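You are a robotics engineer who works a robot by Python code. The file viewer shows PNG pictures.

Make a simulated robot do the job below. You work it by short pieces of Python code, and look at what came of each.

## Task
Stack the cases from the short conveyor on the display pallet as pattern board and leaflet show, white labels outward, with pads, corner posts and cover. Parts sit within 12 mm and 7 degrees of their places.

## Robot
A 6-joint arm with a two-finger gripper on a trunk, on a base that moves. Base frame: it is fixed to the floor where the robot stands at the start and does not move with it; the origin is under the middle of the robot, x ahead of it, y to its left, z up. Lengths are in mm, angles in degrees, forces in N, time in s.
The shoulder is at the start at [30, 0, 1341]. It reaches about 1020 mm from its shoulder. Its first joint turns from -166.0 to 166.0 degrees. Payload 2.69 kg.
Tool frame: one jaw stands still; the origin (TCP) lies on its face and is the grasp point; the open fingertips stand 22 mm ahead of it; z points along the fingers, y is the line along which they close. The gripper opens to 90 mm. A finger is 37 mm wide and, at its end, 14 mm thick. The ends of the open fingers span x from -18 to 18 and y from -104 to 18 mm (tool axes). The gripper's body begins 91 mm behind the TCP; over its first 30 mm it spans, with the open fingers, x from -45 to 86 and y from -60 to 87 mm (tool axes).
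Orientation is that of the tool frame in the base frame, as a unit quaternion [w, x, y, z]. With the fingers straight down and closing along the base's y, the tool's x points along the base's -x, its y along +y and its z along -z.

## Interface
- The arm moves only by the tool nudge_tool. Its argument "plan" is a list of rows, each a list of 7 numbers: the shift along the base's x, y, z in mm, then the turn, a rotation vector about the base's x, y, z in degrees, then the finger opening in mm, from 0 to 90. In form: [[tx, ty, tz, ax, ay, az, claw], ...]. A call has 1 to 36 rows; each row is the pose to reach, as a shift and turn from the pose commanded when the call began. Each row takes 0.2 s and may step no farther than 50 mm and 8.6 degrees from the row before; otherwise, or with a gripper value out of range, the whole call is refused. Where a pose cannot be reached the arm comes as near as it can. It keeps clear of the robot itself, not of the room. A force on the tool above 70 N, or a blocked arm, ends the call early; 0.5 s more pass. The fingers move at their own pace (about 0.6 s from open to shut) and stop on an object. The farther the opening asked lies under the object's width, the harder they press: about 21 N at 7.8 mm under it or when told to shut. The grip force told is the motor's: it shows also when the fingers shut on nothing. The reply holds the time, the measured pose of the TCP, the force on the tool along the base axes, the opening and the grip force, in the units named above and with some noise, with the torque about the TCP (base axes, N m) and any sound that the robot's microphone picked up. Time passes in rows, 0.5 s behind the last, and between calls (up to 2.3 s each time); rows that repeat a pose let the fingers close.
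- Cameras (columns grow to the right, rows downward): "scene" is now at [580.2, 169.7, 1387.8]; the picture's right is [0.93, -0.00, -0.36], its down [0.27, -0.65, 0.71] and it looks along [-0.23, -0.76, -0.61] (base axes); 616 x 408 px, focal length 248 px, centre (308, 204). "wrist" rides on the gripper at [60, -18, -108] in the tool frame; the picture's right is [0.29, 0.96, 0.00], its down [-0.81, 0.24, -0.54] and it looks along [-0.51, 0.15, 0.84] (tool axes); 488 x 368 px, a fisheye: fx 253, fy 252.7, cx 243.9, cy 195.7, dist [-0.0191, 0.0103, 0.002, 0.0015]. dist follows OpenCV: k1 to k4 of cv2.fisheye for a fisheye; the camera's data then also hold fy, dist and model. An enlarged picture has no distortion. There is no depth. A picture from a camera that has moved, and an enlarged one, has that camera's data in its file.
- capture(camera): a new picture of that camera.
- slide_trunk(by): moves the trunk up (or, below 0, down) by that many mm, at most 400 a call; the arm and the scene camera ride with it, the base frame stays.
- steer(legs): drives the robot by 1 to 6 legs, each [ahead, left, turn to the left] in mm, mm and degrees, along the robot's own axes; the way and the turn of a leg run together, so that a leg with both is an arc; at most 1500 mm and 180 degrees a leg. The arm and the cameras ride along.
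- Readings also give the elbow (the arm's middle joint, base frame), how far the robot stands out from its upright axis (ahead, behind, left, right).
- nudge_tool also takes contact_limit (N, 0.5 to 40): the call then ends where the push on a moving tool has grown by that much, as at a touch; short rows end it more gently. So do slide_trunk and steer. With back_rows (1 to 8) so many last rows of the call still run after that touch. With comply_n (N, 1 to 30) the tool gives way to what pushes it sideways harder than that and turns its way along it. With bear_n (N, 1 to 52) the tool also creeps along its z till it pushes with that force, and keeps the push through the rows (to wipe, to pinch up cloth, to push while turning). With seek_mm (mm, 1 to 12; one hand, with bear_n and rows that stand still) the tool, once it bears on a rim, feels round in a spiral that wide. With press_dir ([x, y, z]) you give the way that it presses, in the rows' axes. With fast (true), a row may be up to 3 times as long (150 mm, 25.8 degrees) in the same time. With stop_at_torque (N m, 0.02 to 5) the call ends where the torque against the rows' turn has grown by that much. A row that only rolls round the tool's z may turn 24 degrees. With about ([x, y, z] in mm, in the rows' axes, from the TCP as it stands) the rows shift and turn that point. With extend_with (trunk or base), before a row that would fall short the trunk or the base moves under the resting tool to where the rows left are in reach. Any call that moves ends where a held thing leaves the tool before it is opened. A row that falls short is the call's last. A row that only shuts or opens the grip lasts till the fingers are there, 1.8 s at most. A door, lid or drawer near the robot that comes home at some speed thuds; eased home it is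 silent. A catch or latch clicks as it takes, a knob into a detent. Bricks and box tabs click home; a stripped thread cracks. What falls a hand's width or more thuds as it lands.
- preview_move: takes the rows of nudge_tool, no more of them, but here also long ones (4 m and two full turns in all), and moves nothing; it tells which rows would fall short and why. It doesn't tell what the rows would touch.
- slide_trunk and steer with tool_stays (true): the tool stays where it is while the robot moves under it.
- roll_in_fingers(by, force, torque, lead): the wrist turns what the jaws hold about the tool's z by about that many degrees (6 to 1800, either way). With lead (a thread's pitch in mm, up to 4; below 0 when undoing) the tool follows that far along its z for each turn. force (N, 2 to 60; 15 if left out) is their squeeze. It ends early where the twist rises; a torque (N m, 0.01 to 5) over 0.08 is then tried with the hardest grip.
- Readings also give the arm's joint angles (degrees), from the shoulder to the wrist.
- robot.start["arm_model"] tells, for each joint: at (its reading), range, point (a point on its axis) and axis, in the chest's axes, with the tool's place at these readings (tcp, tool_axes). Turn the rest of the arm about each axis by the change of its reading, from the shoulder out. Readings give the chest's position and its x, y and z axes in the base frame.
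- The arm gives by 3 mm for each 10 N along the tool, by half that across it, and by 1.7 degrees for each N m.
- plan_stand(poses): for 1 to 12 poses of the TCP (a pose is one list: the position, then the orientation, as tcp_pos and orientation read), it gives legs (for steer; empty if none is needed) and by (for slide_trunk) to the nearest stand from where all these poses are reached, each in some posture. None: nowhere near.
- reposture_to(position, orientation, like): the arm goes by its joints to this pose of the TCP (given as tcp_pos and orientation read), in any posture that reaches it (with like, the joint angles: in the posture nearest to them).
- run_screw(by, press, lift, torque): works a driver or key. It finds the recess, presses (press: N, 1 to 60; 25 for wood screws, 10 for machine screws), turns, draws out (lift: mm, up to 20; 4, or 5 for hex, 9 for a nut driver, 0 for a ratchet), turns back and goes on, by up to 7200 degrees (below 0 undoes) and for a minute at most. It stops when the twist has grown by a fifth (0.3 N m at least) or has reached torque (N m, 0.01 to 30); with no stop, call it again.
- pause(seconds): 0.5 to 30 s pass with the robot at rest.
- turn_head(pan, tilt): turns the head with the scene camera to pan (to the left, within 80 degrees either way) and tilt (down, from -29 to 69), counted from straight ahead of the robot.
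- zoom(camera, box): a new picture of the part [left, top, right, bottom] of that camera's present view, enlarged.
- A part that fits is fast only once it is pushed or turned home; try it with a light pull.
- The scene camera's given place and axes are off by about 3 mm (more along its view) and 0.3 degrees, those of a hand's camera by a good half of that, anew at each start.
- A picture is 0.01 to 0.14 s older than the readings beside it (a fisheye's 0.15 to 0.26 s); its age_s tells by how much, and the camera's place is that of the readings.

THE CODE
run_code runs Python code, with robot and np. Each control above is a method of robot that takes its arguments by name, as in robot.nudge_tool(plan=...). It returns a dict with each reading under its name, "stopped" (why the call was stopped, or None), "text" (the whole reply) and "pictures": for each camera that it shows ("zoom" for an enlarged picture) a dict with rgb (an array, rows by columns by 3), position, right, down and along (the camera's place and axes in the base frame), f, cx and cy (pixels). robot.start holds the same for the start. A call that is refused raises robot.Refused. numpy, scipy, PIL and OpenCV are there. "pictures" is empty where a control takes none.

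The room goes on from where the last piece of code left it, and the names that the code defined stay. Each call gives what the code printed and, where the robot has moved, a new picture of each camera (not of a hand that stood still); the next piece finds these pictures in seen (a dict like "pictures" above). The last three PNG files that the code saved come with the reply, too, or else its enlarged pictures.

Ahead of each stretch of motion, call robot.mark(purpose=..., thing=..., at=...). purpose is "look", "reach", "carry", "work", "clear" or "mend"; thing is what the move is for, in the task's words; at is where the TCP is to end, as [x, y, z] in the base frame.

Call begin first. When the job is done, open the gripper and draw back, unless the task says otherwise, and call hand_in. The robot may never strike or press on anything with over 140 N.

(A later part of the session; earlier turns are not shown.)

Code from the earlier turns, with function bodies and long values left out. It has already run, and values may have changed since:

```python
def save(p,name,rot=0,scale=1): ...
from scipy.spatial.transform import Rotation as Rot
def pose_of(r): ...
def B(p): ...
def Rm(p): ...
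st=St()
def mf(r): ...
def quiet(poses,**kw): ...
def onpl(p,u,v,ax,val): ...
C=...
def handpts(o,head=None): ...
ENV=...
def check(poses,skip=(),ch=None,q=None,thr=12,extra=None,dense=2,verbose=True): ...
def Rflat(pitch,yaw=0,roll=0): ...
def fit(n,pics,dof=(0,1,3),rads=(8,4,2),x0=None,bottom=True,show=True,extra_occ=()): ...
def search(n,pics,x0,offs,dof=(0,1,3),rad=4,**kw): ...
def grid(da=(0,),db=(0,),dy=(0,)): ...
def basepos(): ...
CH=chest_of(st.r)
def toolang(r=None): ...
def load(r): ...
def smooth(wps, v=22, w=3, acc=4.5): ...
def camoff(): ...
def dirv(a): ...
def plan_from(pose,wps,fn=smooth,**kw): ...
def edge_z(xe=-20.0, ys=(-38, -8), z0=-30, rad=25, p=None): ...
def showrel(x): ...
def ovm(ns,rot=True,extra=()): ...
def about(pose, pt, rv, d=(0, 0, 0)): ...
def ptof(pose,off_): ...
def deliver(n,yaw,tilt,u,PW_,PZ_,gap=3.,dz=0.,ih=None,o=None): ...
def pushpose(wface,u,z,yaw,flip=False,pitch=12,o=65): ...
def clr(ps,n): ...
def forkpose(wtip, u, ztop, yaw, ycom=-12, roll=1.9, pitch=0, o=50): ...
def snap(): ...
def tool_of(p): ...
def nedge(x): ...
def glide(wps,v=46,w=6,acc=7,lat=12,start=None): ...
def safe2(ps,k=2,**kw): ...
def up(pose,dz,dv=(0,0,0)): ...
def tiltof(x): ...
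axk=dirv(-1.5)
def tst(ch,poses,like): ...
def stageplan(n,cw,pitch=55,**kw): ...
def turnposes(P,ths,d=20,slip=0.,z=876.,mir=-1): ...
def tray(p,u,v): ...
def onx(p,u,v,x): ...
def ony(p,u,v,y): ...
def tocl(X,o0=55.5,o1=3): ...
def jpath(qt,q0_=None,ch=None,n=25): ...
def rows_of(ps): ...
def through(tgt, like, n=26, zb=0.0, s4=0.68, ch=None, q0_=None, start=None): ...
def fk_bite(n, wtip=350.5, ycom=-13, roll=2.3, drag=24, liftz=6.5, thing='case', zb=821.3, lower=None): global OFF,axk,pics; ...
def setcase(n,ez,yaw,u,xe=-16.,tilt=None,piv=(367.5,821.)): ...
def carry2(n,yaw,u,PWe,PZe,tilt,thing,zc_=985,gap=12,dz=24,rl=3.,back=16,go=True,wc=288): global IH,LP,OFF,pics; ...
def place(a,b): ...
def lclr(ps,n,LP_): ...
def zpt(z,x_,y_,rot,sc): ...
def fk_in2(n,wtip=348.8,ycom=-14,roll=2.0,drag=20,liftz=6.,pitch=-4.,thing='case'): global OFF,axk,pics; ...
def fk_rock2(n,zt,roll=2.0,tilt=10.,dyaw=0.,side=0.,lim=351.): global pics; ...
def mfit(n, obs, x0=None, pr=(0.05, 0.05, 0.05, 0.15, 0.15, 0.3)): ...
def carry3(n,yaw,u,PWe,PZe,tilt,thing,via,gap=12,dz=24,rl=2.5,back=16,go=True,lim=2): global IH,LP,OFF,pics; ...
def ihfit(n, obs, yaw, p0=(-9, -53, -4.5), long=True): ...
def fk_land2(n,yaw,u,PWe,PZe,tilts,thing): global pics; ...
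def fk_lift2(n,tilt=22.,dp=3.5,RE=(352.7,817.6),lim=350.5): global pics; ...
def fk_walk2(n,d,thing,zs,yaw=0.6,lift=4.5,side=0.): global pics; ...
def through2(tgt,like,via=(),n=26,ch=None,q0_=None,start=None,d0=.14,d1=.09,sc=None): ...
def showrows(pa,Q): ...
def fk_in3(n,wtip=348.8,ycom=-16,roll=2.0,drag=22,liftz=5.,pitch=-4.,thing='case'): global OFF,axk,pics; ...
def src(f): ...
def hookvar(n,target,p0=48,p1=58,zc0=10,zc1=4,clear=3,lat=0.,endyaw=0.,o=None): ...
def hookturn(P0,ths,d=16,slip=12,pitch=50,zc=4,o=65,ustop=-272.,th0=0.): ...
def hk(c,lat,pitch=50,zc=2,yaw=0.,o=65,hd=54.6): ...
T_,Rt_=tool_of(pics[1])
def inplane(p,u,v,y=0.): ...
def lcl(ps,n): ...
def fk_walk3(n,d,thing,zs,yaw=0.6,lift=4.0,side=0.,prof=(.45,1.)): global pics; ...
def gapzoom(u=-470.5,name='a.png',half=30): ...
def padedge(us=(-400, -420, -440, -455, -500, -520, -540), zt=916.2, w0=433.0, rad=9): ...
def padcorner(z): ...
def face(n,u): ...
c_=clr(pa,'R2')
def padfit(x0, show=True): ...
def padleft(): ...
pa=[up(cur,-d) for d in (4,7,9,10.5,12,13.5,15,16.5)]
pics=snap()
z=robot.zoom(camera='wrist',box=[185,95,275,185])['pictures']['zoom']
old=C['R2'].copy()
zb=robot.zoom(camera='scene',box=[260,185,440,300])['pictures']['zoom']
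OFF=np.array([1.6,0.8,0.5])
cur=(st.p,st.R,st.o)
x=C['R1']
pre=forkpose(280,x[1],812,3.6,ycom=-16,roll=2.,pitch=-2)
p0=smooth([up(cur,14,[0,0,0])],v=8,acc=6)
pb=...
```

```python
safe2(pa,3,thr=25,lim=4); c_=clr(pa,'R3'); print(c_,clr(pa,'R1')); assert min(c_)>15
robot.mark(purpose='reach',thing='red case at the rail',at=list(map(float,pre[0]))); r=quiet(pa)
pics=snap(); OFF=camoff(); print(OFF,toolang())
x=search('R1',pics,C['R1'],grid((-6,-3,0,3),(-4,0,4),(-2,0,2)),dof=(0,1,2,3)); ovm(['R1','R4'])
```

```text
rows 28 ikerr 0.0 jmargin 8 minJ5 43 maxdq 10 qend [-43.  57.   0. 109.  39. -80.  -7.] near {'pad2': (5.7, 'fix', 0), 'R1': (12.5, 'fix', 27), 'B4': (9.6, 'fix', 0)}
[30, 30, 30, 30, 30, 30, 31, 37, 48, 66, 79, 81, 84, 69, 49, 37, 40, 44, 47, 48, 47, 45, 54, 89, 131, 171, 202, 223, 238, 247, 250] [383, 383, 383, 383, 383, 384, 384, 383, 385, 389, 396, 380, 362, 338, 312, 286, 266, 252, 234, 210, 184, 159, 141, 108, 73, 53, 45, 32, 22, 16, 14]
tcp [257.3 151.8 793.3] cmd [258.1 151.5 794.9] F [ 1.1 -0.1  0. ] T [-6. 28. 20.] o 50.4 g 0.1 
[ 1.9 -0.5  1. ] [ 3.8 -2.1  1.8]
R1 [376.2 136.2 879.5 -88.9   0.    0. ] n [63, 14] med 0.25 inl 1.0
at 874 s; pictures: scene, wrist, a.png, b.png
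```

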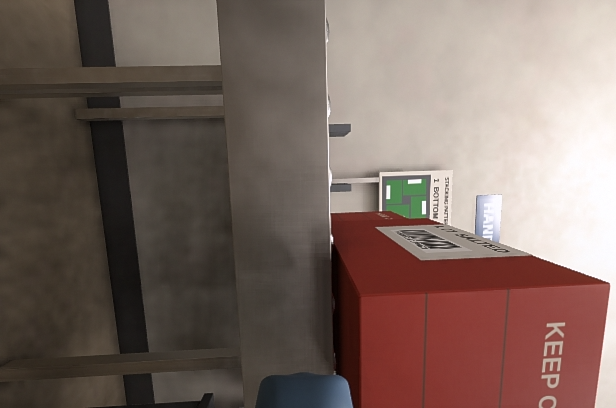

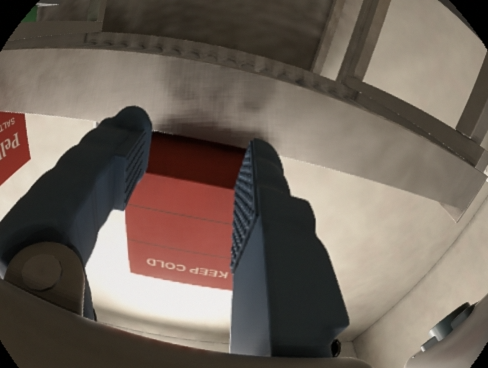

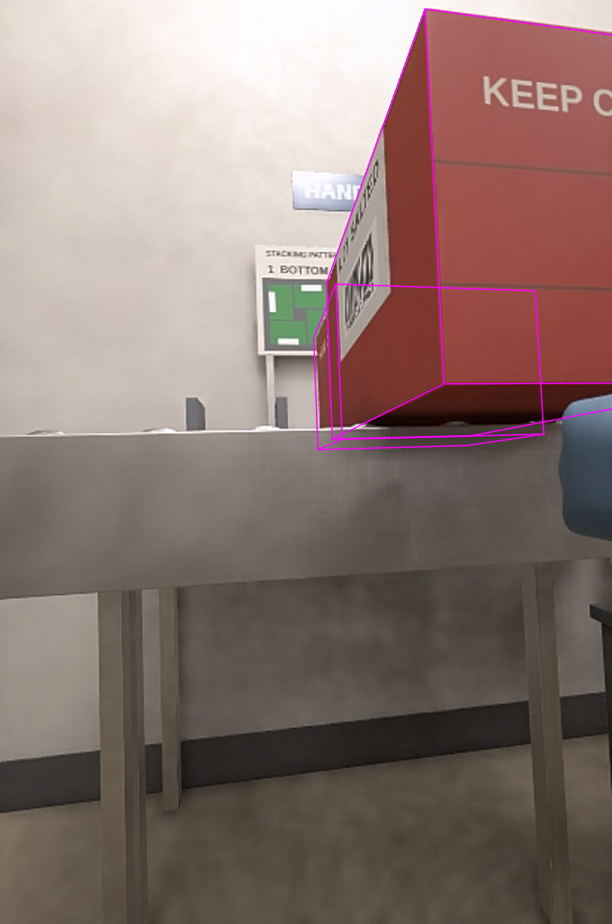

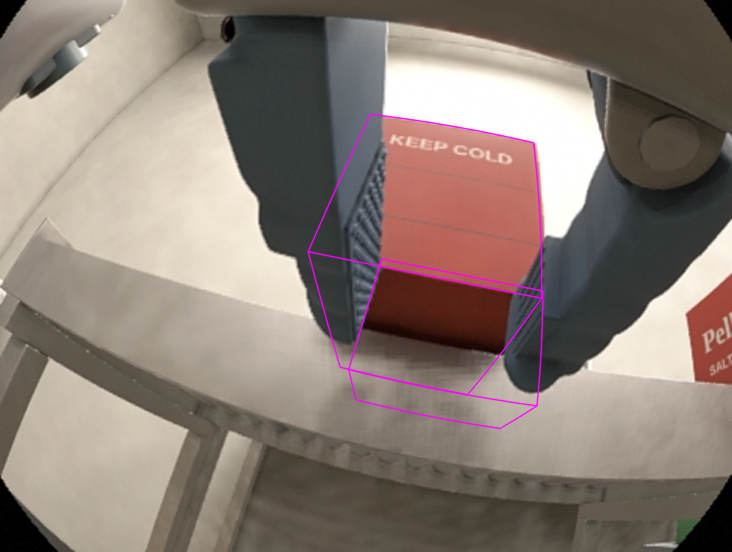

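```python
x=fk_in3('R1',drag=24,thing='red case'); x=fit('R1',pics,dof=(0,1,2,3,4,5),rads=(8,4,2)); showrel(x); print(tiltof(x),'cw',x[0]+58*np.sin(np.radians(tiltof(x)))); ovm(['R1','R4'])
```

```text
tcp [327.9 149.  794.8] cmd [327.9 148.  797.3] F [-0.2 -0.7  0.9] T [-22.   3. -60.] o 50.4 g 0.2 
tcp [303.5 147.3 804.9] cmd [303.4 147.5 808.8] F [ 2.   1.4 -8.5] T [ 92. 178.  10.] o 50.4 g 0.1 
Fz -8.5 y -11 z 21 [ 3.9 -3.5  1.9]
edge [-31.75, -28.75]
N [273.5 151.6 824.8] tilt -1.7 [357.8 136.2 880.6 -88.9   0.   -1.7]
  near edge at mov [-22.9 -30.5] at fix [-20.5 -27.2] centre [-71.8 -12.5  59. ] camoff [1.1 0.2 3.1]
cw 356.05717309889275
R1 [356.9 135.9 882.5 -89.5  -0.9  -0.6] n [46, 15] med 0.31 inl 0.99
  near edge at mov [-23.9 -30.6] at fix [-20.5 -26.8] centre [-73.8 -12.7  58.3] camoff [1.1 0.2 3.1]
-0.589332711320342 cw 356.3474923343175
at 878 s; pictures: scene, wrist, a.png, b.png
```

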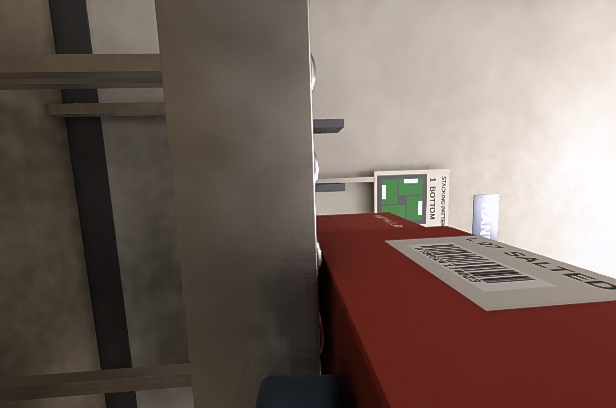

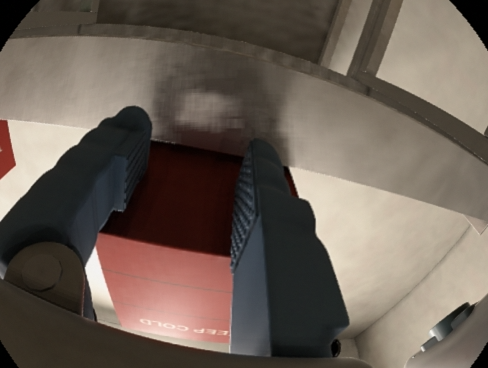

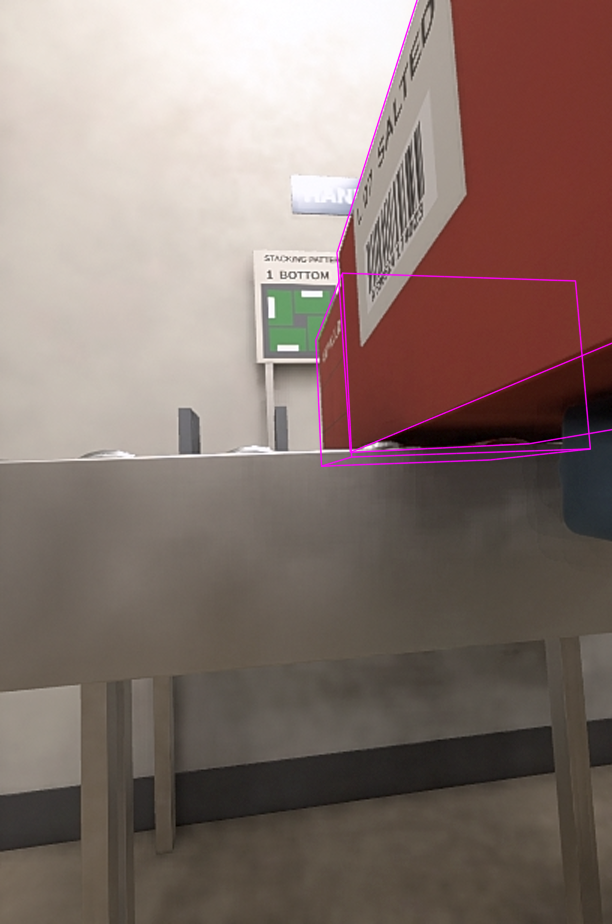

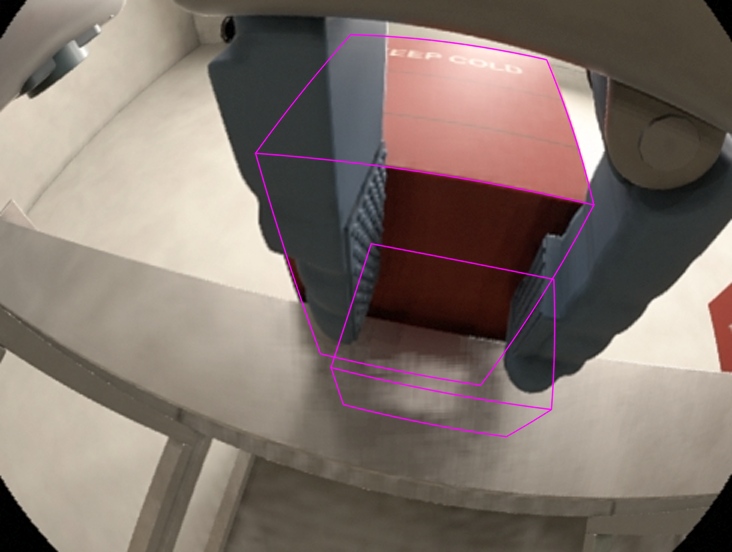

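```python
def fk_rock3(n,zt,tilt=10.,dyaw=0.,lim=351.,rneg=-4.,first=9.):
    global pics
    x=C[n]; cw=x[0]+58*np.sin(np.radians(tiltof(x))); assert cw<360
    e=nedge(x)(7); cur=(st.p,st.R,st.o); Nw=ptof(cur,[-15.4,7,e[2]]); ta=toolang(); co=camoff(); s1=367.5-(Nw[0]-co[0])
    dz0=Nw[2]-(821+co[2]); dz1=s1*np.sin(np.radians(tilt-1.5)); adv=e[2]-zt; dp=-5-ta[1]; ax=dirv(ta[0]+dyaw-3)
    w1=up(cur,-dz0-2.5); N1=Nw+[0,0,-dz0-2.5]
    w2=about(about(w1,N1,axk*(rneg-ta[2])),N1,[0,dp,dyaw],[.6,0,-dz1-3]); N2=N1+[.6,0,-dz1-3]
    w3=up(w2,first*.07,ax*first); N3=N2+ax*first+[0,0,first*.07]
    for it in range(2):
        w4=about(w3,N3,axk*(2-rneg),ax*(adv-first)+[0,0,3+(adv-first)*.07])
        lead=max(ptof(w4,[15,7,24.5])[0],ptof(w4,[16,-57,21.2])[0])
        if lead>lim: adv-=lead-lim
    print('adv',round(adv,1),'lead',round(lead,1))
    pa=smooth([w1,w2],v=7,w=2.2,acc=4); pb=plan_from(pa[-1],[w3,w4],v=7,w=2.2,acc=4); r=quiet(pa+pb); print(load(r),toolang())
    pics=snap(); ez=edge_z(xe=-19.7,z0=e[2]-adv+6,rad=20); print('edge',ez,'expected',e[2]-adv)
    return setcase(n,ez[1]+(ez[1]-ez[0])/2,(x[3]),x[1],xe=-19.7)
x=fk_rock3('R1',-52); x=fit('R1',pics,dof=(0,1,2,3,4,5),rads=(8,4,2)); showrel(x); print(tiltof(x),'cw',x[0]+58*np.sin(np.radians(tiltof(x)))); ovm(['R1','R4'])
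```

```text
adv 20.2 lead 351.0
tcp [322.6 148.2 793. ] cmd [324.5 147.7 796.2] F [ 0.3  0.8 -2.6] T [ -29. -100.    0.] o 50.4 g 0.0 
Fz -2.6 y 11 z -39 [ 4.1 -5.5  1.7]
edge [-49.92825813256081, -47.67825813256081] expected -46.92825813256081
N [273.6 151.5 809.3] tilt 7.1 [348.1 135.9 877.3 -89.5   0.    7.1]
  near edge at mov [-22.1 -50.4] at fix [-19.7 -46.5] centre [-80.8 -11.9  33.1] camoff [ 2.3 -0.8  2.2]
R1 [348.2 135.5 877.7 -88.9   0.2   7.3] n [40, 8] med 0.11 inl 1.0
  near edge at mov [-22.1 -49.7] at fix [-19.9 -46.4] centre [-81.2 -12.2  33.2] camoff [ 2.3 -0.8  2.2]
7.312703873403476 cw 355.58335909992644
at 880 s; pictures: scene, wrist, a.png, b.png
```

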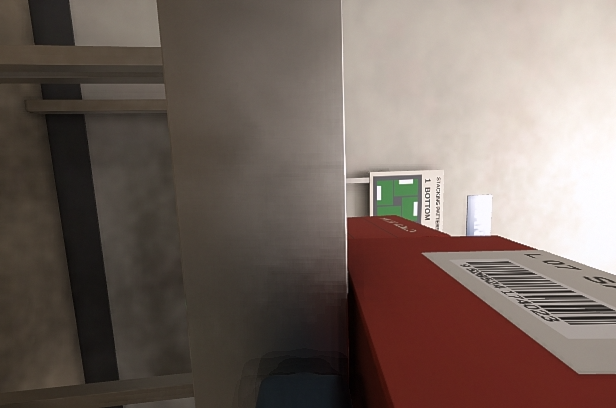

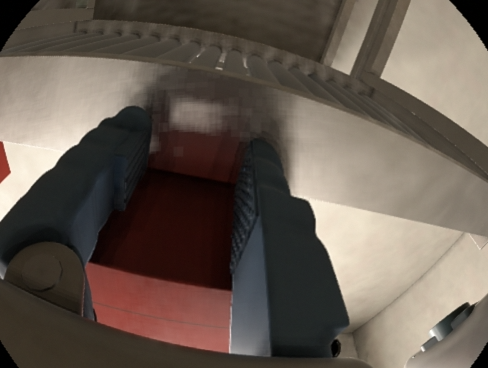

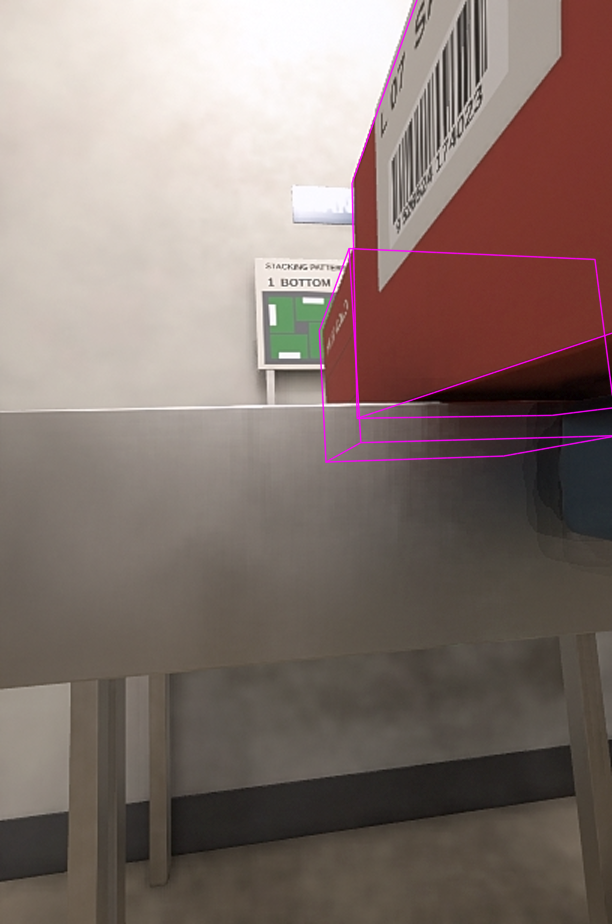

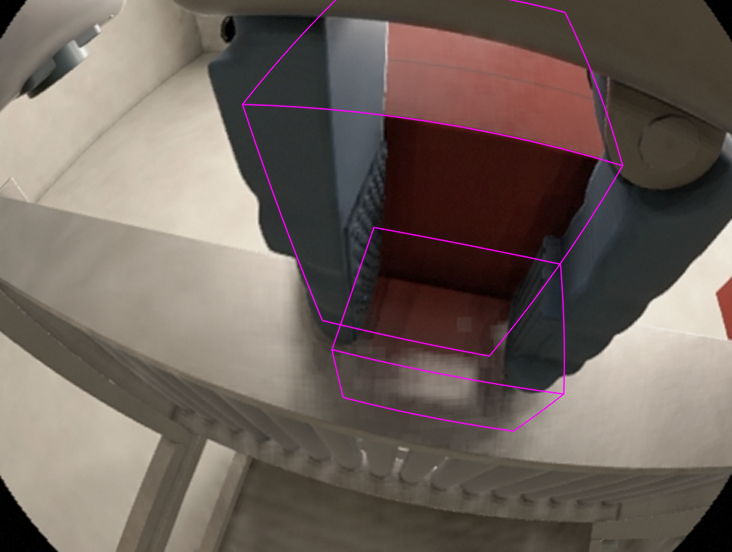

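```python
robot.mark(purpose='carry',thing='red case',at=list(map(float,B([400,-400,905]))))
x=fk_lift2('R1',tilt=21.5); x=fit('R1',pics,dof=(0,1,2,3,4,5),rads=(8,4,2)); showrel(x); print(tiltof(x)); ovm(['R1','R4'])
```

```text
shift [ -5.9   0.  -25.5]
rows 13 ikerr 0.0 jmargin 15 minJ5 79 maxdq 3 qend [ -37.   70.    0.   92.   29. -100.   -9.] near {}
tcp [309.9 148.3 800.8] cmd [310.  147.7 805.7] F [ -0.3  -0.6 -11. ] T [106. -21.  10.] o 50.4 g 0.0 
Fz -11.0 y -10 z -2 [  4.3 -26.    0.4]
edge [-56.38839187516011, -53.63839187516011]
N [251.7 150.1 796.4] tilt 22.7 [305.4 135.5 882.  -88.9   0.   22.7]
  near edge at mov [-21.8 -55.4] at fix [-19.7 -52.2] centre [-73.5 -11.   32.5] camoff [2.3 0.3 4. ]
R1 [306.5 135.5 883.8 -89.9  -0.1  22.1] n [50, 12] med 0.1 inl 1.0
  near edge at mov [-24.4 -54.8] at fix [-21.7 -50.8] centre [-74.7 -11.2  34.3] camoff [2.3 0.3 4. ]
22.075429672417183
at 883 s; pictures: scene, wrist, a.png, b.png
```

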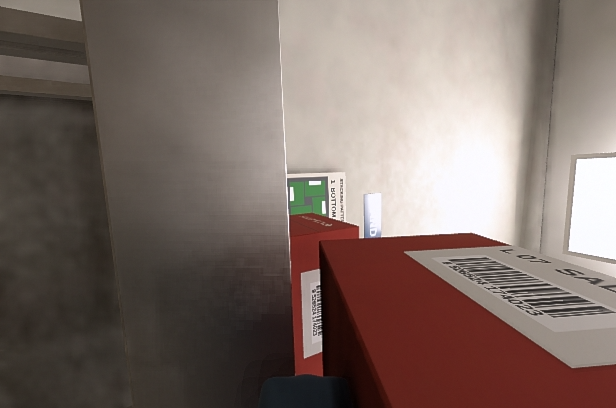

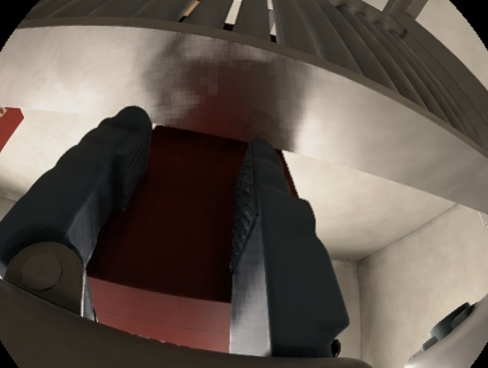

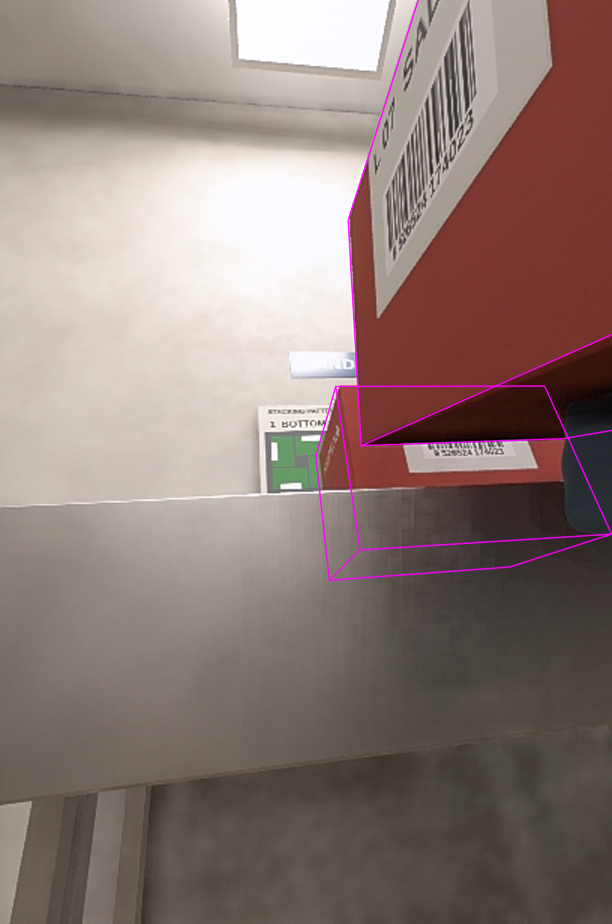

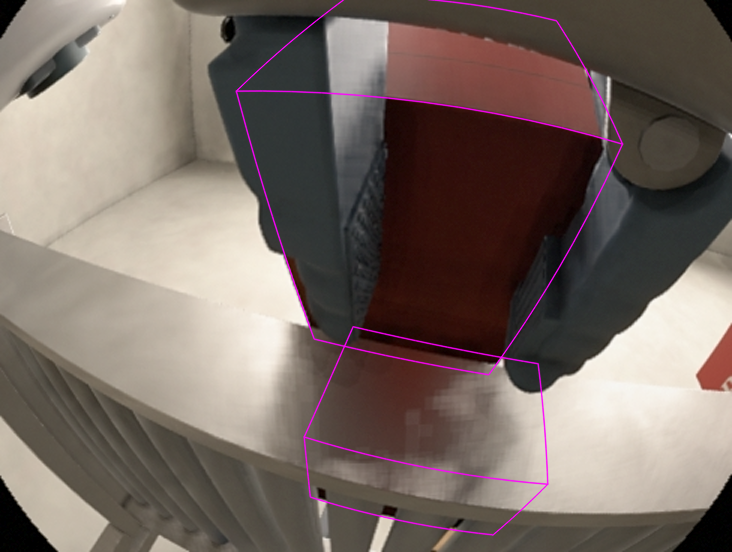

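```python
print(st.r['stands out'],basepos(),Rm(pose_of(st.r)[0]))
def hp_src():
    P_,L_=handpts(50); 
    for l in sorted(set(L_)): print(l,P_[L_==l].min(0),P_[L_==l].max(0),(L_==l).sum())
hp_src()
p,R=pose_of(st.r); P_,L_=handpts(50); X=(R.apply(P_)+p); x_,y_,hd=st.r['robot x, y, heading']
Y=Rot.from_euler('z',-hd,degrees=True).apply(X-[x_,y_,0]); print('model ahead',Y[:,0].max(),'left',Y[:,1].max(),P_[Y[:,1].argmax()])
print(Rt_ if 0 else '', tool_of(pics[1])[1].T@(Rm(pics[0]['position'])-tool_of(pics[1])[0]))
z=robot.zoom(camera='wrist',box=[340,240,488,368])['pictures']['zoom']; save(z,'a.png',scale=1.5); print(C['R3'],C['R2'])
```

```text
[705.0, 270.0, 473.0, 270.0] [-374.9 -198.    -1.6] [309.9 148.3 800.8]
body [ -45.  -60. -280.] [ 45.  50. -91.] 48
cam [  86.  -45. -125.] [ 86.  10. -91.] 4
fix [-18.   0. -90.] [18. 28. 24.] 48
head [ -45.    74.5 -181.7] [ 45.  143.7 -59.8] 18
mov [-18.  -64.2 -87.8] [ 18.  -22.2  21.7] 48
model ahead 707.7471884409941 left 494.77729123539586 [  45.   143.7 -173. ]
 [  1.4  99.2 -69.1]
[ 375.  -213.8  879.5   92.2    0.     0. ] [ 465.8 -552.1  975.   183.5    0.     0. ]
at 883 s; pictures: a.png
```

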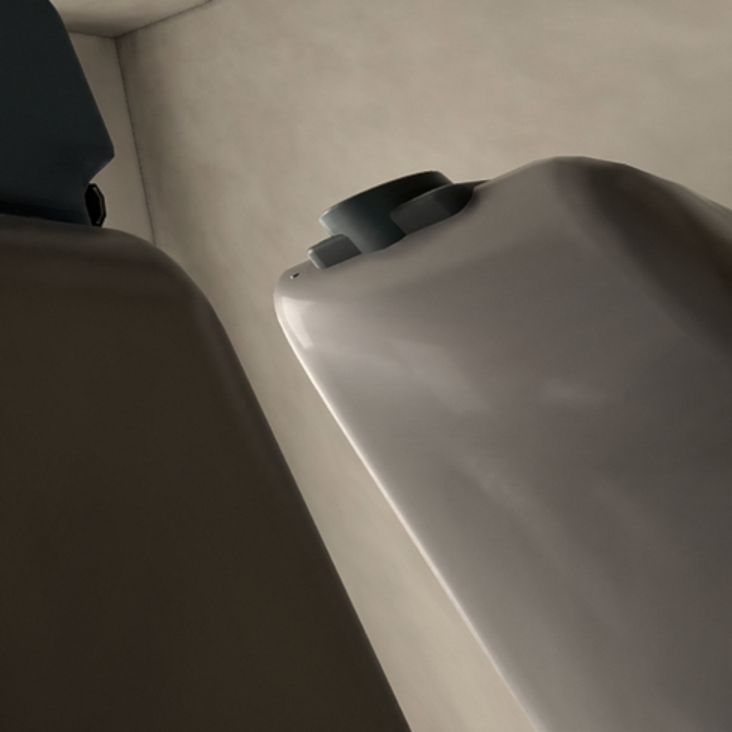

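```python
_hp_old=handpts
def handpts(o,head=None):
    P_,L_=_hp_old(o); P_=P_.copy(); k=L_=='head'; P_[k,1]=np.minimum(P_[k,1],113+(-60-P_[k,2])*10/113); return P_,L_
P_,L_=handpts(50); X=(R.apply(P_)+p); Y=Rot.from_euler('z',-hd,degrees=True).apply(X-[x_,y_,0]); print(Y[:,1].max())
via=[(285,130,895),(272,60,965),(268,-100,990),(275,-300,990),(318,-400,975),(355,0,945)]
pa=carry3('R1',-89.4,-406,438.5,916.5,20.5,'red case',via,gap=20,go=False)
print(clr(pa,'R3')); print(lcl(pa,'R3')); print(lcl(pa,'R2')); print(clr(pa,'R2')); print(lcl(pa,'R4'))
```

```text
474.5946264892393
[ 391.1 -392.9  904.4]
rows 26 ikerr 0.0 jmargin 13 minJ5 91 maxdq 6 qend [ 22.  58.   0.  96. -25. -91.  12.] near {'conv': (13.2, 'mov', 0), 'stopA': (4.1, 'head', 25), 'R2': (3.9, 'load', 20), 'B4': (7.4, 'mov', 25), 'R3': (9.6, 'head', 21)}
[243, 242, 240, 235, 227, 208, 182, 153, 118, 77, 42, 34, 35, 35, 40, 39, 56, 47, 36, 29, 19, 11, 11, 12, 12, 13]
[237.9, 236.9, 234.3, 228.6, 220.3, 204.9, 180.8, 156.2, 126.3, 96.2, 76.1, 73.9, 75.2, 75.5, 77.6, 76.7, 74.0, 82.8, 94.4, 101.1, 93.5, 82.0, 80.3, 80.9, 81.7, 82.0]
[553.8, 552.6, 549.6, 543.5, 534.0, 515.9, 488.8, 459.5, 422.7, 379.4, 335.3, 291.0, 247.1, 203.4, 159.6, 115.5, 74.6, 41.2, 16.2, 3.1, 3.0, 8.1, 9.5, 9.5, 9.1, 8.8]
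[570, 568, 565, 558, 550, 533, 506, 478, 442, 400, 358, 316, 275, 236, 197, 159, 123, 96, 75, 60, 47, 34, 23, 19, 18, 17]
[55.1, 59.8, 66.6, 71.8, 78.3, 93.3, 111.4, 125.0, 135.1, 142.3, 154.4, 175.2, 203.9, 237.5, 273.5, 309.8, 342.3, 368.1, 386.2, 395.0, 390.7, 380.5, 374.7, 372.2, 371.6, 371.6]
at 883 s; pictures: none, as the robot has not moved
```

```python
via=[(285,130,895),(272,60,965),(268,-100,990),(272,-290,990),(310,-388,978),(352,1,945)]
pa=carry3('R1',-86.5,-410,438.5,916.5,20.5,'red case',via,gap=20,go=False)
print(clr(pa,'R3')[-10:]); print(lcl(pa,'R2')[-10:]); print(clr(pa,'stopA')[-6:])
sv=OFF.copy(); OFF=np.array([2.2,2.,2.5])
TL3=[(14,13,9),(8,11,2),(4,11,-1.5),(0,11,-3.5)]
wp=[deliver('R1',-86.5,g,-410,438.5,916.5,gap=gp,dz=dz) for g,gp,dz in TL3]; pl=plan_from(pa[-1],wp,v=8,w=2.5,acc=3)
for k in ['stopA','conv','R3','R2','B4','pad2']: print(k,clr(pl,k))
print(lcl(pl,'R2')); OFF=sv
```

```text
[ 388.4 -397.   903.7]
rows 25 ikerr 0.0 jmargin 13 minJ5 92 maxdq 7 qend [ 23.  59.   0.  95. -28. -92.  14.] near {'conv': (13.2, 'mov', 0), 'stopA': (13.3, 'head', 24), 'R2': (9.2, 'load', 22), 'B4': (7.6, 'mov', 24), 'R3': (13.6, 'head', 20)}
[41, 59, 54, 40, 25, 15, 18, 20, 20, 20]
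[114.8, 75.1, 43.2, 22.4, 14.6, 11.3, 8.4, 8.6, 9.5, 9.8]
[102, 73, 46, 27, 18, 16]
stopA [16, 16, 15, 16, 17, 18, 20, 22, 24, 25, 26]
conv [30, 30, 29, 30, 32, 34, 37, 40, 43, 45, 45]
R3 [21, 21, 21, 21, 22, 22, 22, 22, 23, 23, 23]
R2 [12, 12, 12, 12, 12, 12, 12, 12, 12, 11, 11]
B4 [9, 8, 5, 3, 3, 2, 2, 2, 2, 2, 2]
pad2 [23, 22, 20, 20, 18, 16, 15, 14, 12, 12, 11]
[8.8, 8.9, 8.9, 8.8, 8.5, 8.2, 7.9, 7.7, 7.5, 7.3, 7.3]
at 883 s; pictures: none, as the robot has not moved
```

```python
x=carry3('R1',-86.5,-410,438.5,916.5,20.5,'red case',via,gap=20); print(tiltof(x),OFF)
for n in ['B4','R2']:
    old=C[n].copy(); x=fit(n,pics,dof=(0,1,2,3),rads=(6,3,2)); C[n]=old
ovm(['R1','R2','B4'],extra=[ENV['pad2']])
```

```text
[ 388.4 -397.   903.7]
rows 22 ikerr 0.0 jmargin 13 minJ5 92 maxdq 7 qend [ 23.  59.   0.  95. -28. -92.  14.] near {'stopA': (13.3, 'head', 21), 'R2': (9.2, 'load', 19), 'B4': (7.6, 'mov', 21), 'R3': (13.6, 'head', 17)}
tcp [ 387.3 -398.8  898.8] cmd [ 388.4 -397.   903.7] F [ -0.1   0.2 -10.7] T [127.  12. -30.] o 50.7 g 1.2 
Fz -10.7 y -12 z 1 [  7.7 -24.3   0.9]
R1 [ 387.3 -413.1  979.7  -86.6    0.6   20.3] n [52, 8] med 0.1 inl 1.0
  near edge at mov [-24.4 -56. ] at fix [-21.8 -51.3] centre [-74.8 -12.1  33.7] camoff [2.7 2.7 5.8]
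20.269510239526124 [2.7 2.7 5.8]
B4 [ 511.9 -414.3  854.   -89.     0.     0. ] n [55, 21] med 0.25 inl 0.94
R2 [ 465.2 -553.3  974.4  183.8    0.     0. ] n [2, 6] med 0.0 inl 1.0
at 888 s; pictures: scene, wrist, a.png, b.png
```

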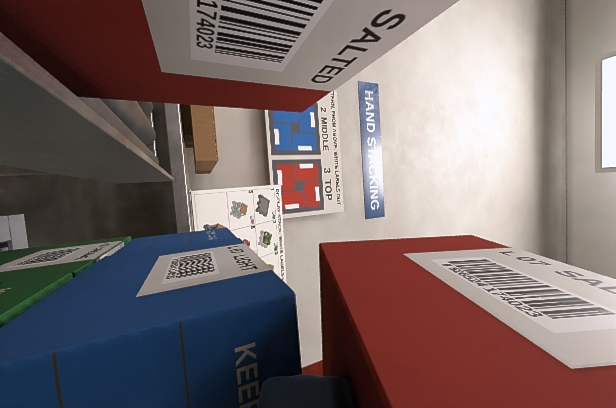

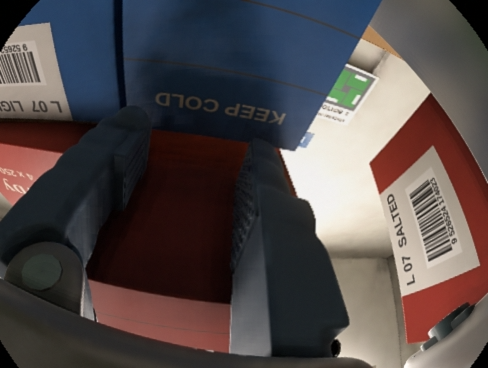

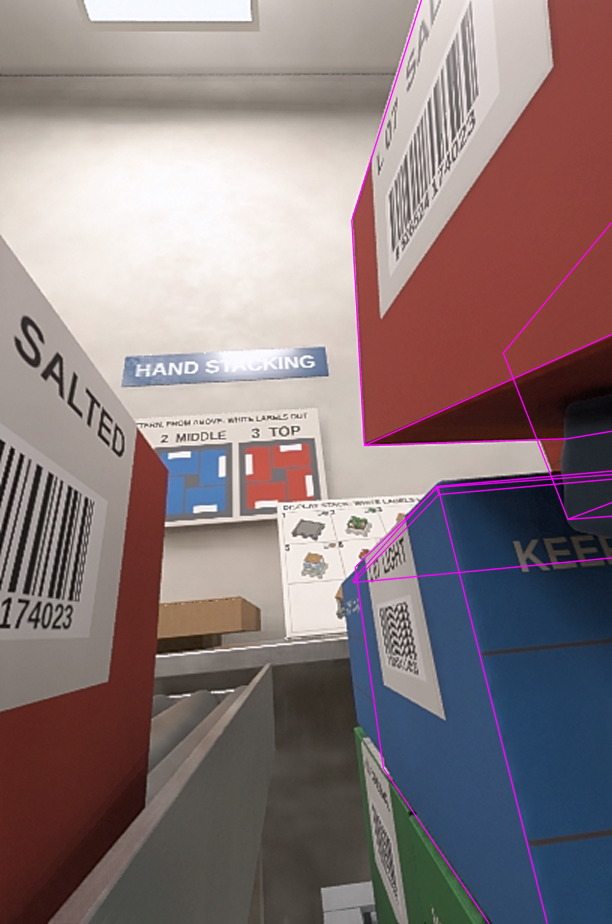

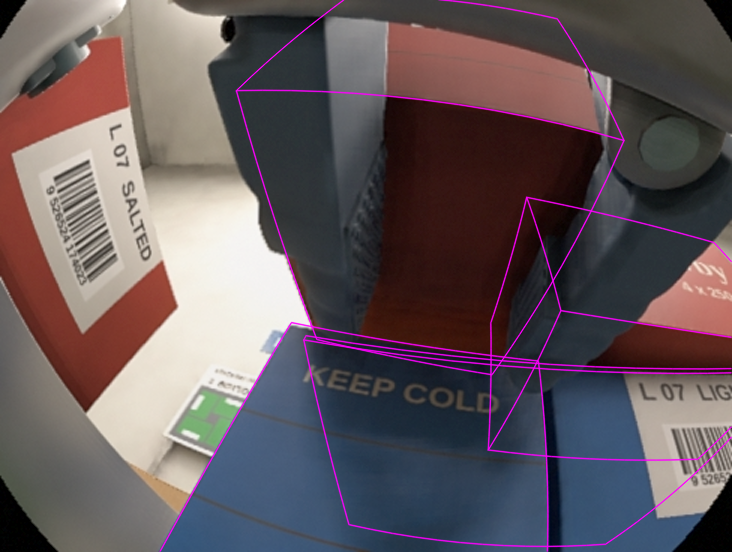

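```python
OFF=np.array([2.0,2.3,2.8])
x=fk_land2('R1',-86.5,-410,438.5,916.5,[(14,13.5,9),(8,12,2),(4,12,-1.5),(0,12,-3.5)],'red case')
x=fit('R1',pics,dof=(0,1,2,3,4,5),rads=(6,3,2)); showrel(x); print(tiltof(x),'cw',x[0]+58*np.sin(np.radians(tiltof(x)))); ovm(['R1','R2','B4'],extra=[ENV['pad2']])
```

```text
rows 11 ikerr 0.0 jmargin 23 minJ5 69 maxdq 3 qend [ 24.  49.   0. 100. -35. -69.  19.] near {'B4': (0.9, 'mov', 6)}
tcp [ 399.5 -397.8  894.4] cmd [ 398.8 -396.9  897.5] F [ 0.3 -1.5 -1.9] T [ -5. -80.  50.] o 50.5 g 0.1 
Fz -1.9 y 2 z -42 [ 8.1 -4.3  1.9]
edge [-63.14934934478377, -59.64934934478377]
N [ 337.7 -401.3  910.5] tilt 3.5 [ 417.  -410.   973.7  -86.5    0.     3.5]
  near edge at mov [-22.2 -63. ] at fix [-19.7 -57.9] centre [-77.4 -10.9  23.9] camoff [1.5 2.3 2.4]
R1 [ 417.6 -409.3  975.7  -87.2   -0.6    3.8] n [47, 5] med 0.11 inl 1.0
  near edge at mov [-24.2 -62.5] at fix [-21.  -56.6] centre [-79.3 -10.2  24.8] camoff [1.5 2.3 2.4]
3.870615109626273 cw 421.5495265234982
at 891 s; pictures: scene, wrist, a.png, b.png
```

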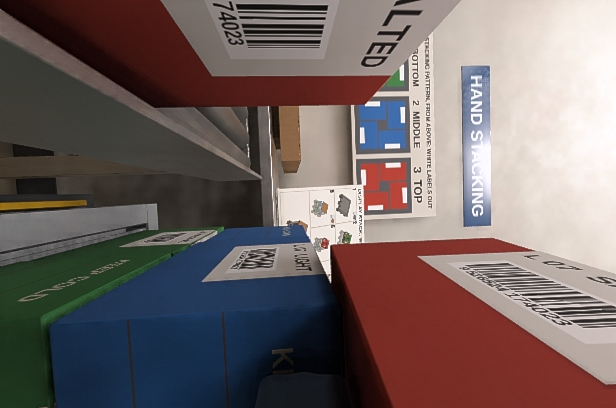

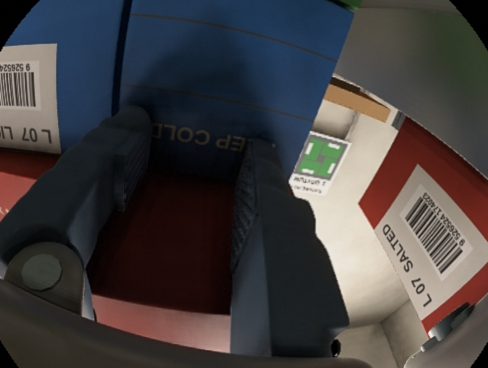

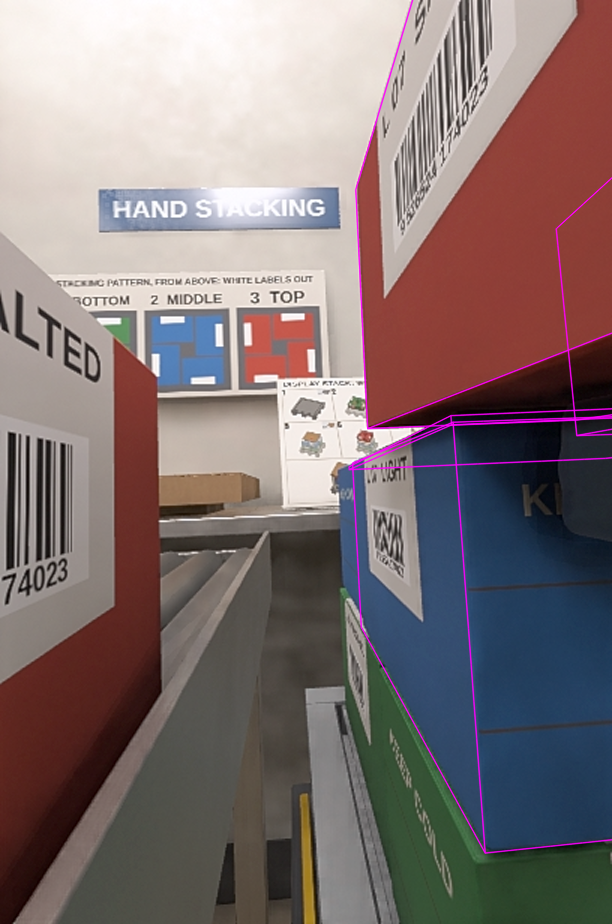

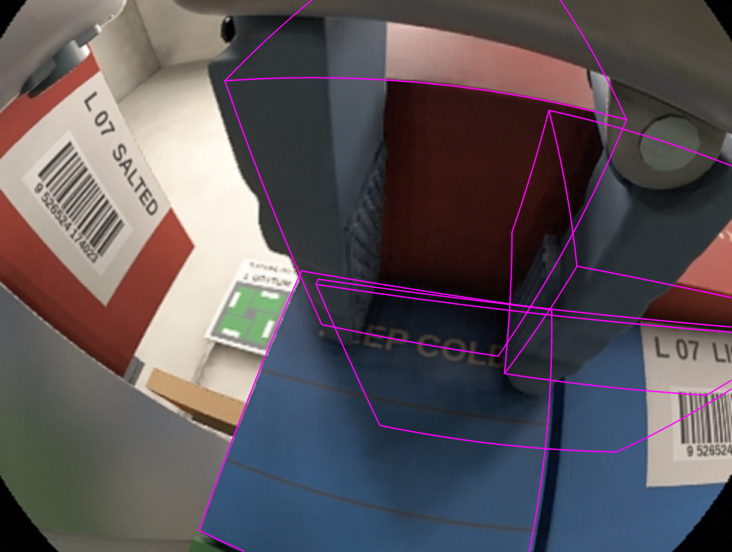

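```python
x=fk_walk2('R1',45,'red case',916.5,yaw=3.0)
x=fit('R1',pics,dof=(0,1,2,3,4,5),rads=(6,3,2)); showrel(x); print(tiltof(x),'cw',x[0]+58*np.sin(np.radians(tiltof(x)))); ovm(['R1','R2','B4'],extra=[ENV['pad2']])
```

```text
tcp [ 352.2 -401.   893.8] cmd [ 351.4 -399.3  895.3] F [ 1.3 -0.7 -3.1] T [-19. -47.  10.] o 50.5 g 0.1 
Fz -3.1 y 6 z -15 [-28.802773339726187, -24.802773339726187] expected -11.552773339726187
tcp [ 396.7 -398.3  907.7] cmd [ 396.9 -396.9  909.7] F [-0.8  0.1 -7.4] T [-21. 133. -40.] o 50.5 g 0.0 
Fz -7.4 y 3 z 18 [7.8 0.5 2.6]
N [ 371.6 -395.6  924.8] tilt -1.4 [ 456.1 -409.3  981.   -87.2    0.    -1.4]
  near edge at mov [-19.9 -28.2] at fix [-17.  -22.5] centre [-74.9 -15.5  58.8] camoff [2.1 1.7 2.4]
R1 [ 459.1 -407.5  981.4  -87.2   -0.8   -2.9] n [62, 13] med 0.3 inl 0.98
  near edge at mov [-23.1 -26.6] at fix [-19.4 -20.9] centre [-75.2 -14.2  62. ] camoff [2.1 1.7 2.4]
-2.8472574089133538 cw 456.17475995716507
at 896 s; pictures: scene, wrist, a.png, b.png
```

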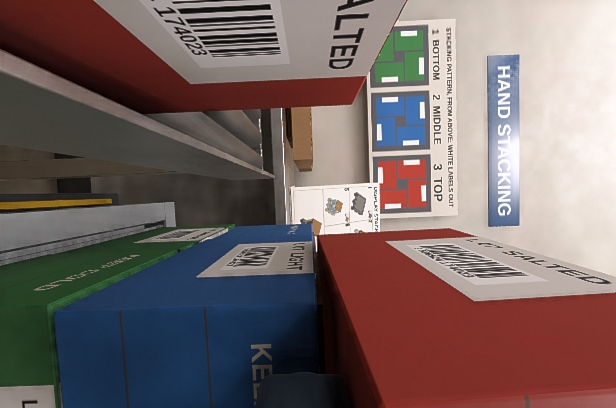

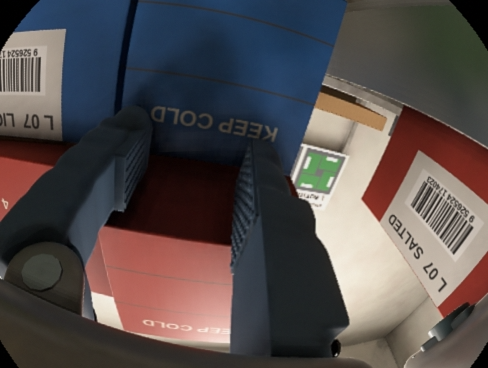

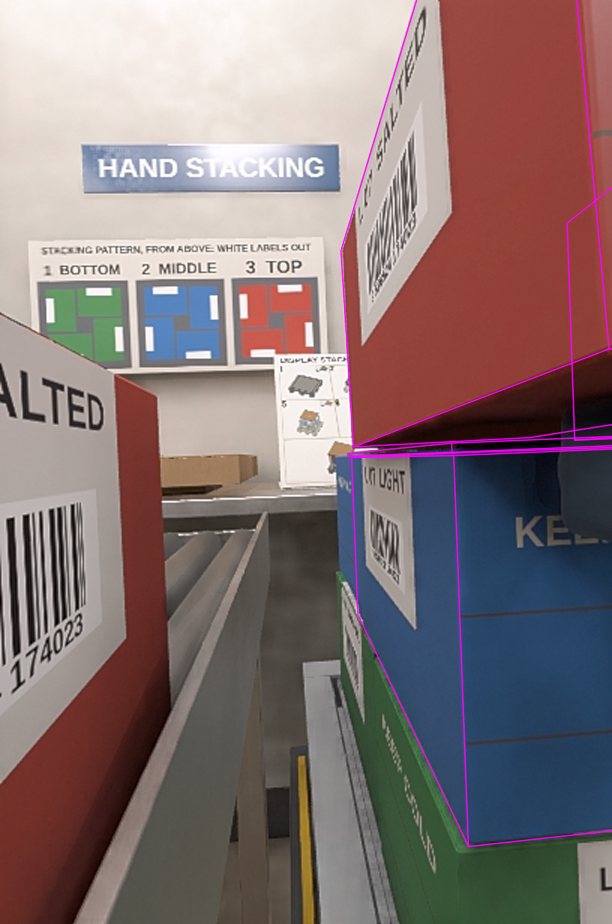

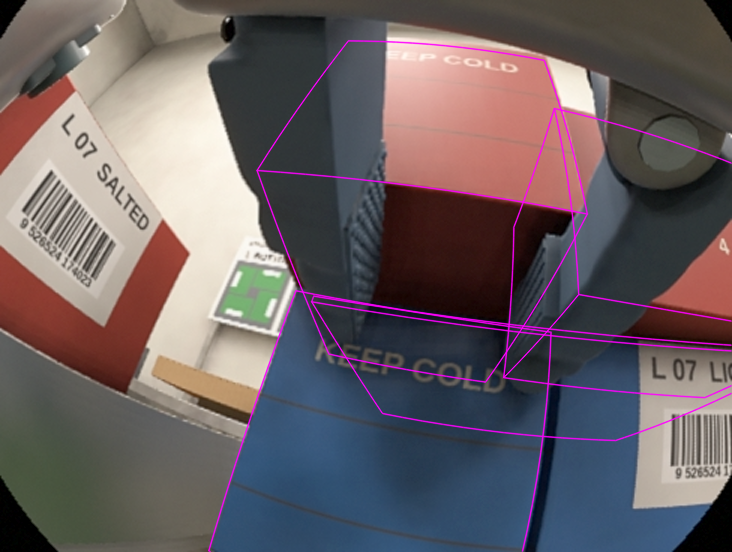

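```python
x=C['R1']; C['R1']=np.array([456.2,-407.5,916.5+58.25,-87.2,0,0]); cur=(st.p,st.R,st.o); OFF=np.array([2.,1.5,1.5])
nf=C['R1'][:3]+dirv(182.8)*82.3; print(nf)
w1=up(cur,-12,[-1.5,0,0]); tip=max(ptof(cur,[0,7,24.5])[0],ptof(cur,[0,-57,21.2])[0])-OFF[0]; w2=up(cur,-12,[nf[0]-14-tip,-3,0])
pre=pushpose(nf[0]-8,nf[1],1000,2.8,pitch=10,o=55)
p0=smooth([w1],v=7,acc=4); p1=glide([w2,pushpose(nf[0]-20,nf[1],940,2.8,pitch=3,o=55),pre],v=30,acc=9,start=p0[-1])
for k in ['R1','R2','R3']: print(k,clr(p0+p1,k))
check(p0+p1,thr=10,skip=('R1',))
end=pushpose(544.5,-412.5,1000,0.6,pitch=12,o=55); p2=plan_from(pre,[pushpose(470,-408,1000,1.5,pitch=12,o=55),end],v=14,acc=4); check(p0+p1+p2,thr=15,skip=('R1',)); print(clr(p2,'R2'))
print(tst(CH,{'K':pushpose(601,-554.2,1000,0.6,pitch=12,o=65),'K0':pushpose(601,-554.2,1000,0.6,pitch=8,o=65)},[[30,60,0,50,-60,-40,50]]))
```

```text
[ 374.  -411.5  974.8]
R1 [-9, -5, 0, 1, 1, 1, 2, 10, 18, 19, 20, 17, 13, 9, 7]
R2 [11, 11, 12, 13, 12, 13, 26, 42, 50, 54, 57, 56, 52, 49, 47]
R3 [22, 22, 22, 22, 23, 24, 30, 41, 46, 45, 42, 42, 40, 40, 41]
rows 15 ikerr 0.0 jmargin 32 minJ5 47 maxdq 7 qend [ 24.  27.   0. 112. -45. -47.  28.] near {'B4': (4.8, 'mov', 0)}
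rows 32 ikerr 0.0 jmargin 32 minJ5 28 maxdq 7 qend [ 17.  46.   0.  75. -52. -28.  44.] near {'pad2': (12.1, 'mov', 2), 'R2': (12.7, 'mov', 0), 'B4': (4.8, 'mov', 0)}
[46, 41, 35, 28, 25, 24, 24, 23, 22, 21, 20, 19, 17, 16, 15, 14, 14]
K:[26, 69, 29, -100, -33, 94] K0:[26, 69, 32, -88, -33, 82]
at 896 s; pictures: none, as the robot has not moved
```

```python
robot.mark(purpose='clear',thing='red case',at=list(map(float,pre[0]))); r=quiet(p0+[p0[-1]]); print(load(r))
assert abs(mf(r)[2])<1.3
r=quiet(p1); pics=snap(); OFF=camoff(); print(OFF)
x=fit('R1',pics,dof=(0,1,2,3),rads=(8,4,2)); ovm(['R1','R2','B4'],extra=[ENV['pad2']])
```

```text
tcp [ 395.  -397.5  895.6] cmd [ 395.4 -396.9  897.7] F [-0.1 -0.5  1.3] T [19. 11. 30.] o 50.5 g 0.1 
Fz 1.3 y 15 z -9
Traceback (most recent call last):
  File "code393", line 2, in <module>
    assert abs(mf(r)[2])<1.3
           ^^^^^^^^^^^^^^^^^
AssertionError
at 898 s; pictures: scene, wrist
```

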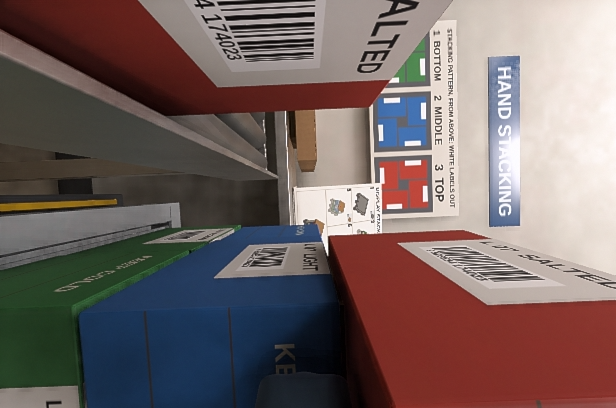

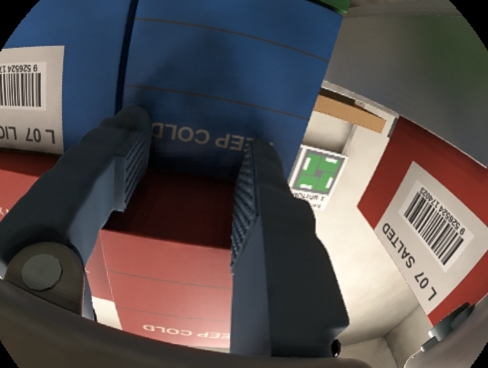

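```python
pics=snap(); x=fit('R1',pics,dof=(0,1,2,3,4,5),rads=(6,3,2)); print(tiltof(x)); assert abs(tiltof(x))<1.2; C['R1'][4:]=0
r=quiet(p1); pics=snap(); OFF=camoff(); print(OFF)
x=fit('R1',pics,dof=(0,1,2,3),rads=(8,4,2)); ovm(['R1','R2','B4'],extra=[ENV['pad2']])
```

```text
R1 [ 455.2 -407.3  976.2  -87.6   -0.2   -0.5] n [49, 16] med 0.13 inl 1.0
-0.46212307801584496
tcp [ 339.  -382.4  991.1] cmd [ 339.8 -382.7  991.7] F [-0.7 -0.4 -0.4] T [ 17. -11. -10.] o 55.3 g 0.1 
[ 1.7 -0.3  1.1]
R1 [ 453.9 -407.2  974.2  -87.4    0.     0. ] n [71, 29] med 0.52 inl 1.0
at 901 s; pictures: scene, wrist, a.png, b.png
```

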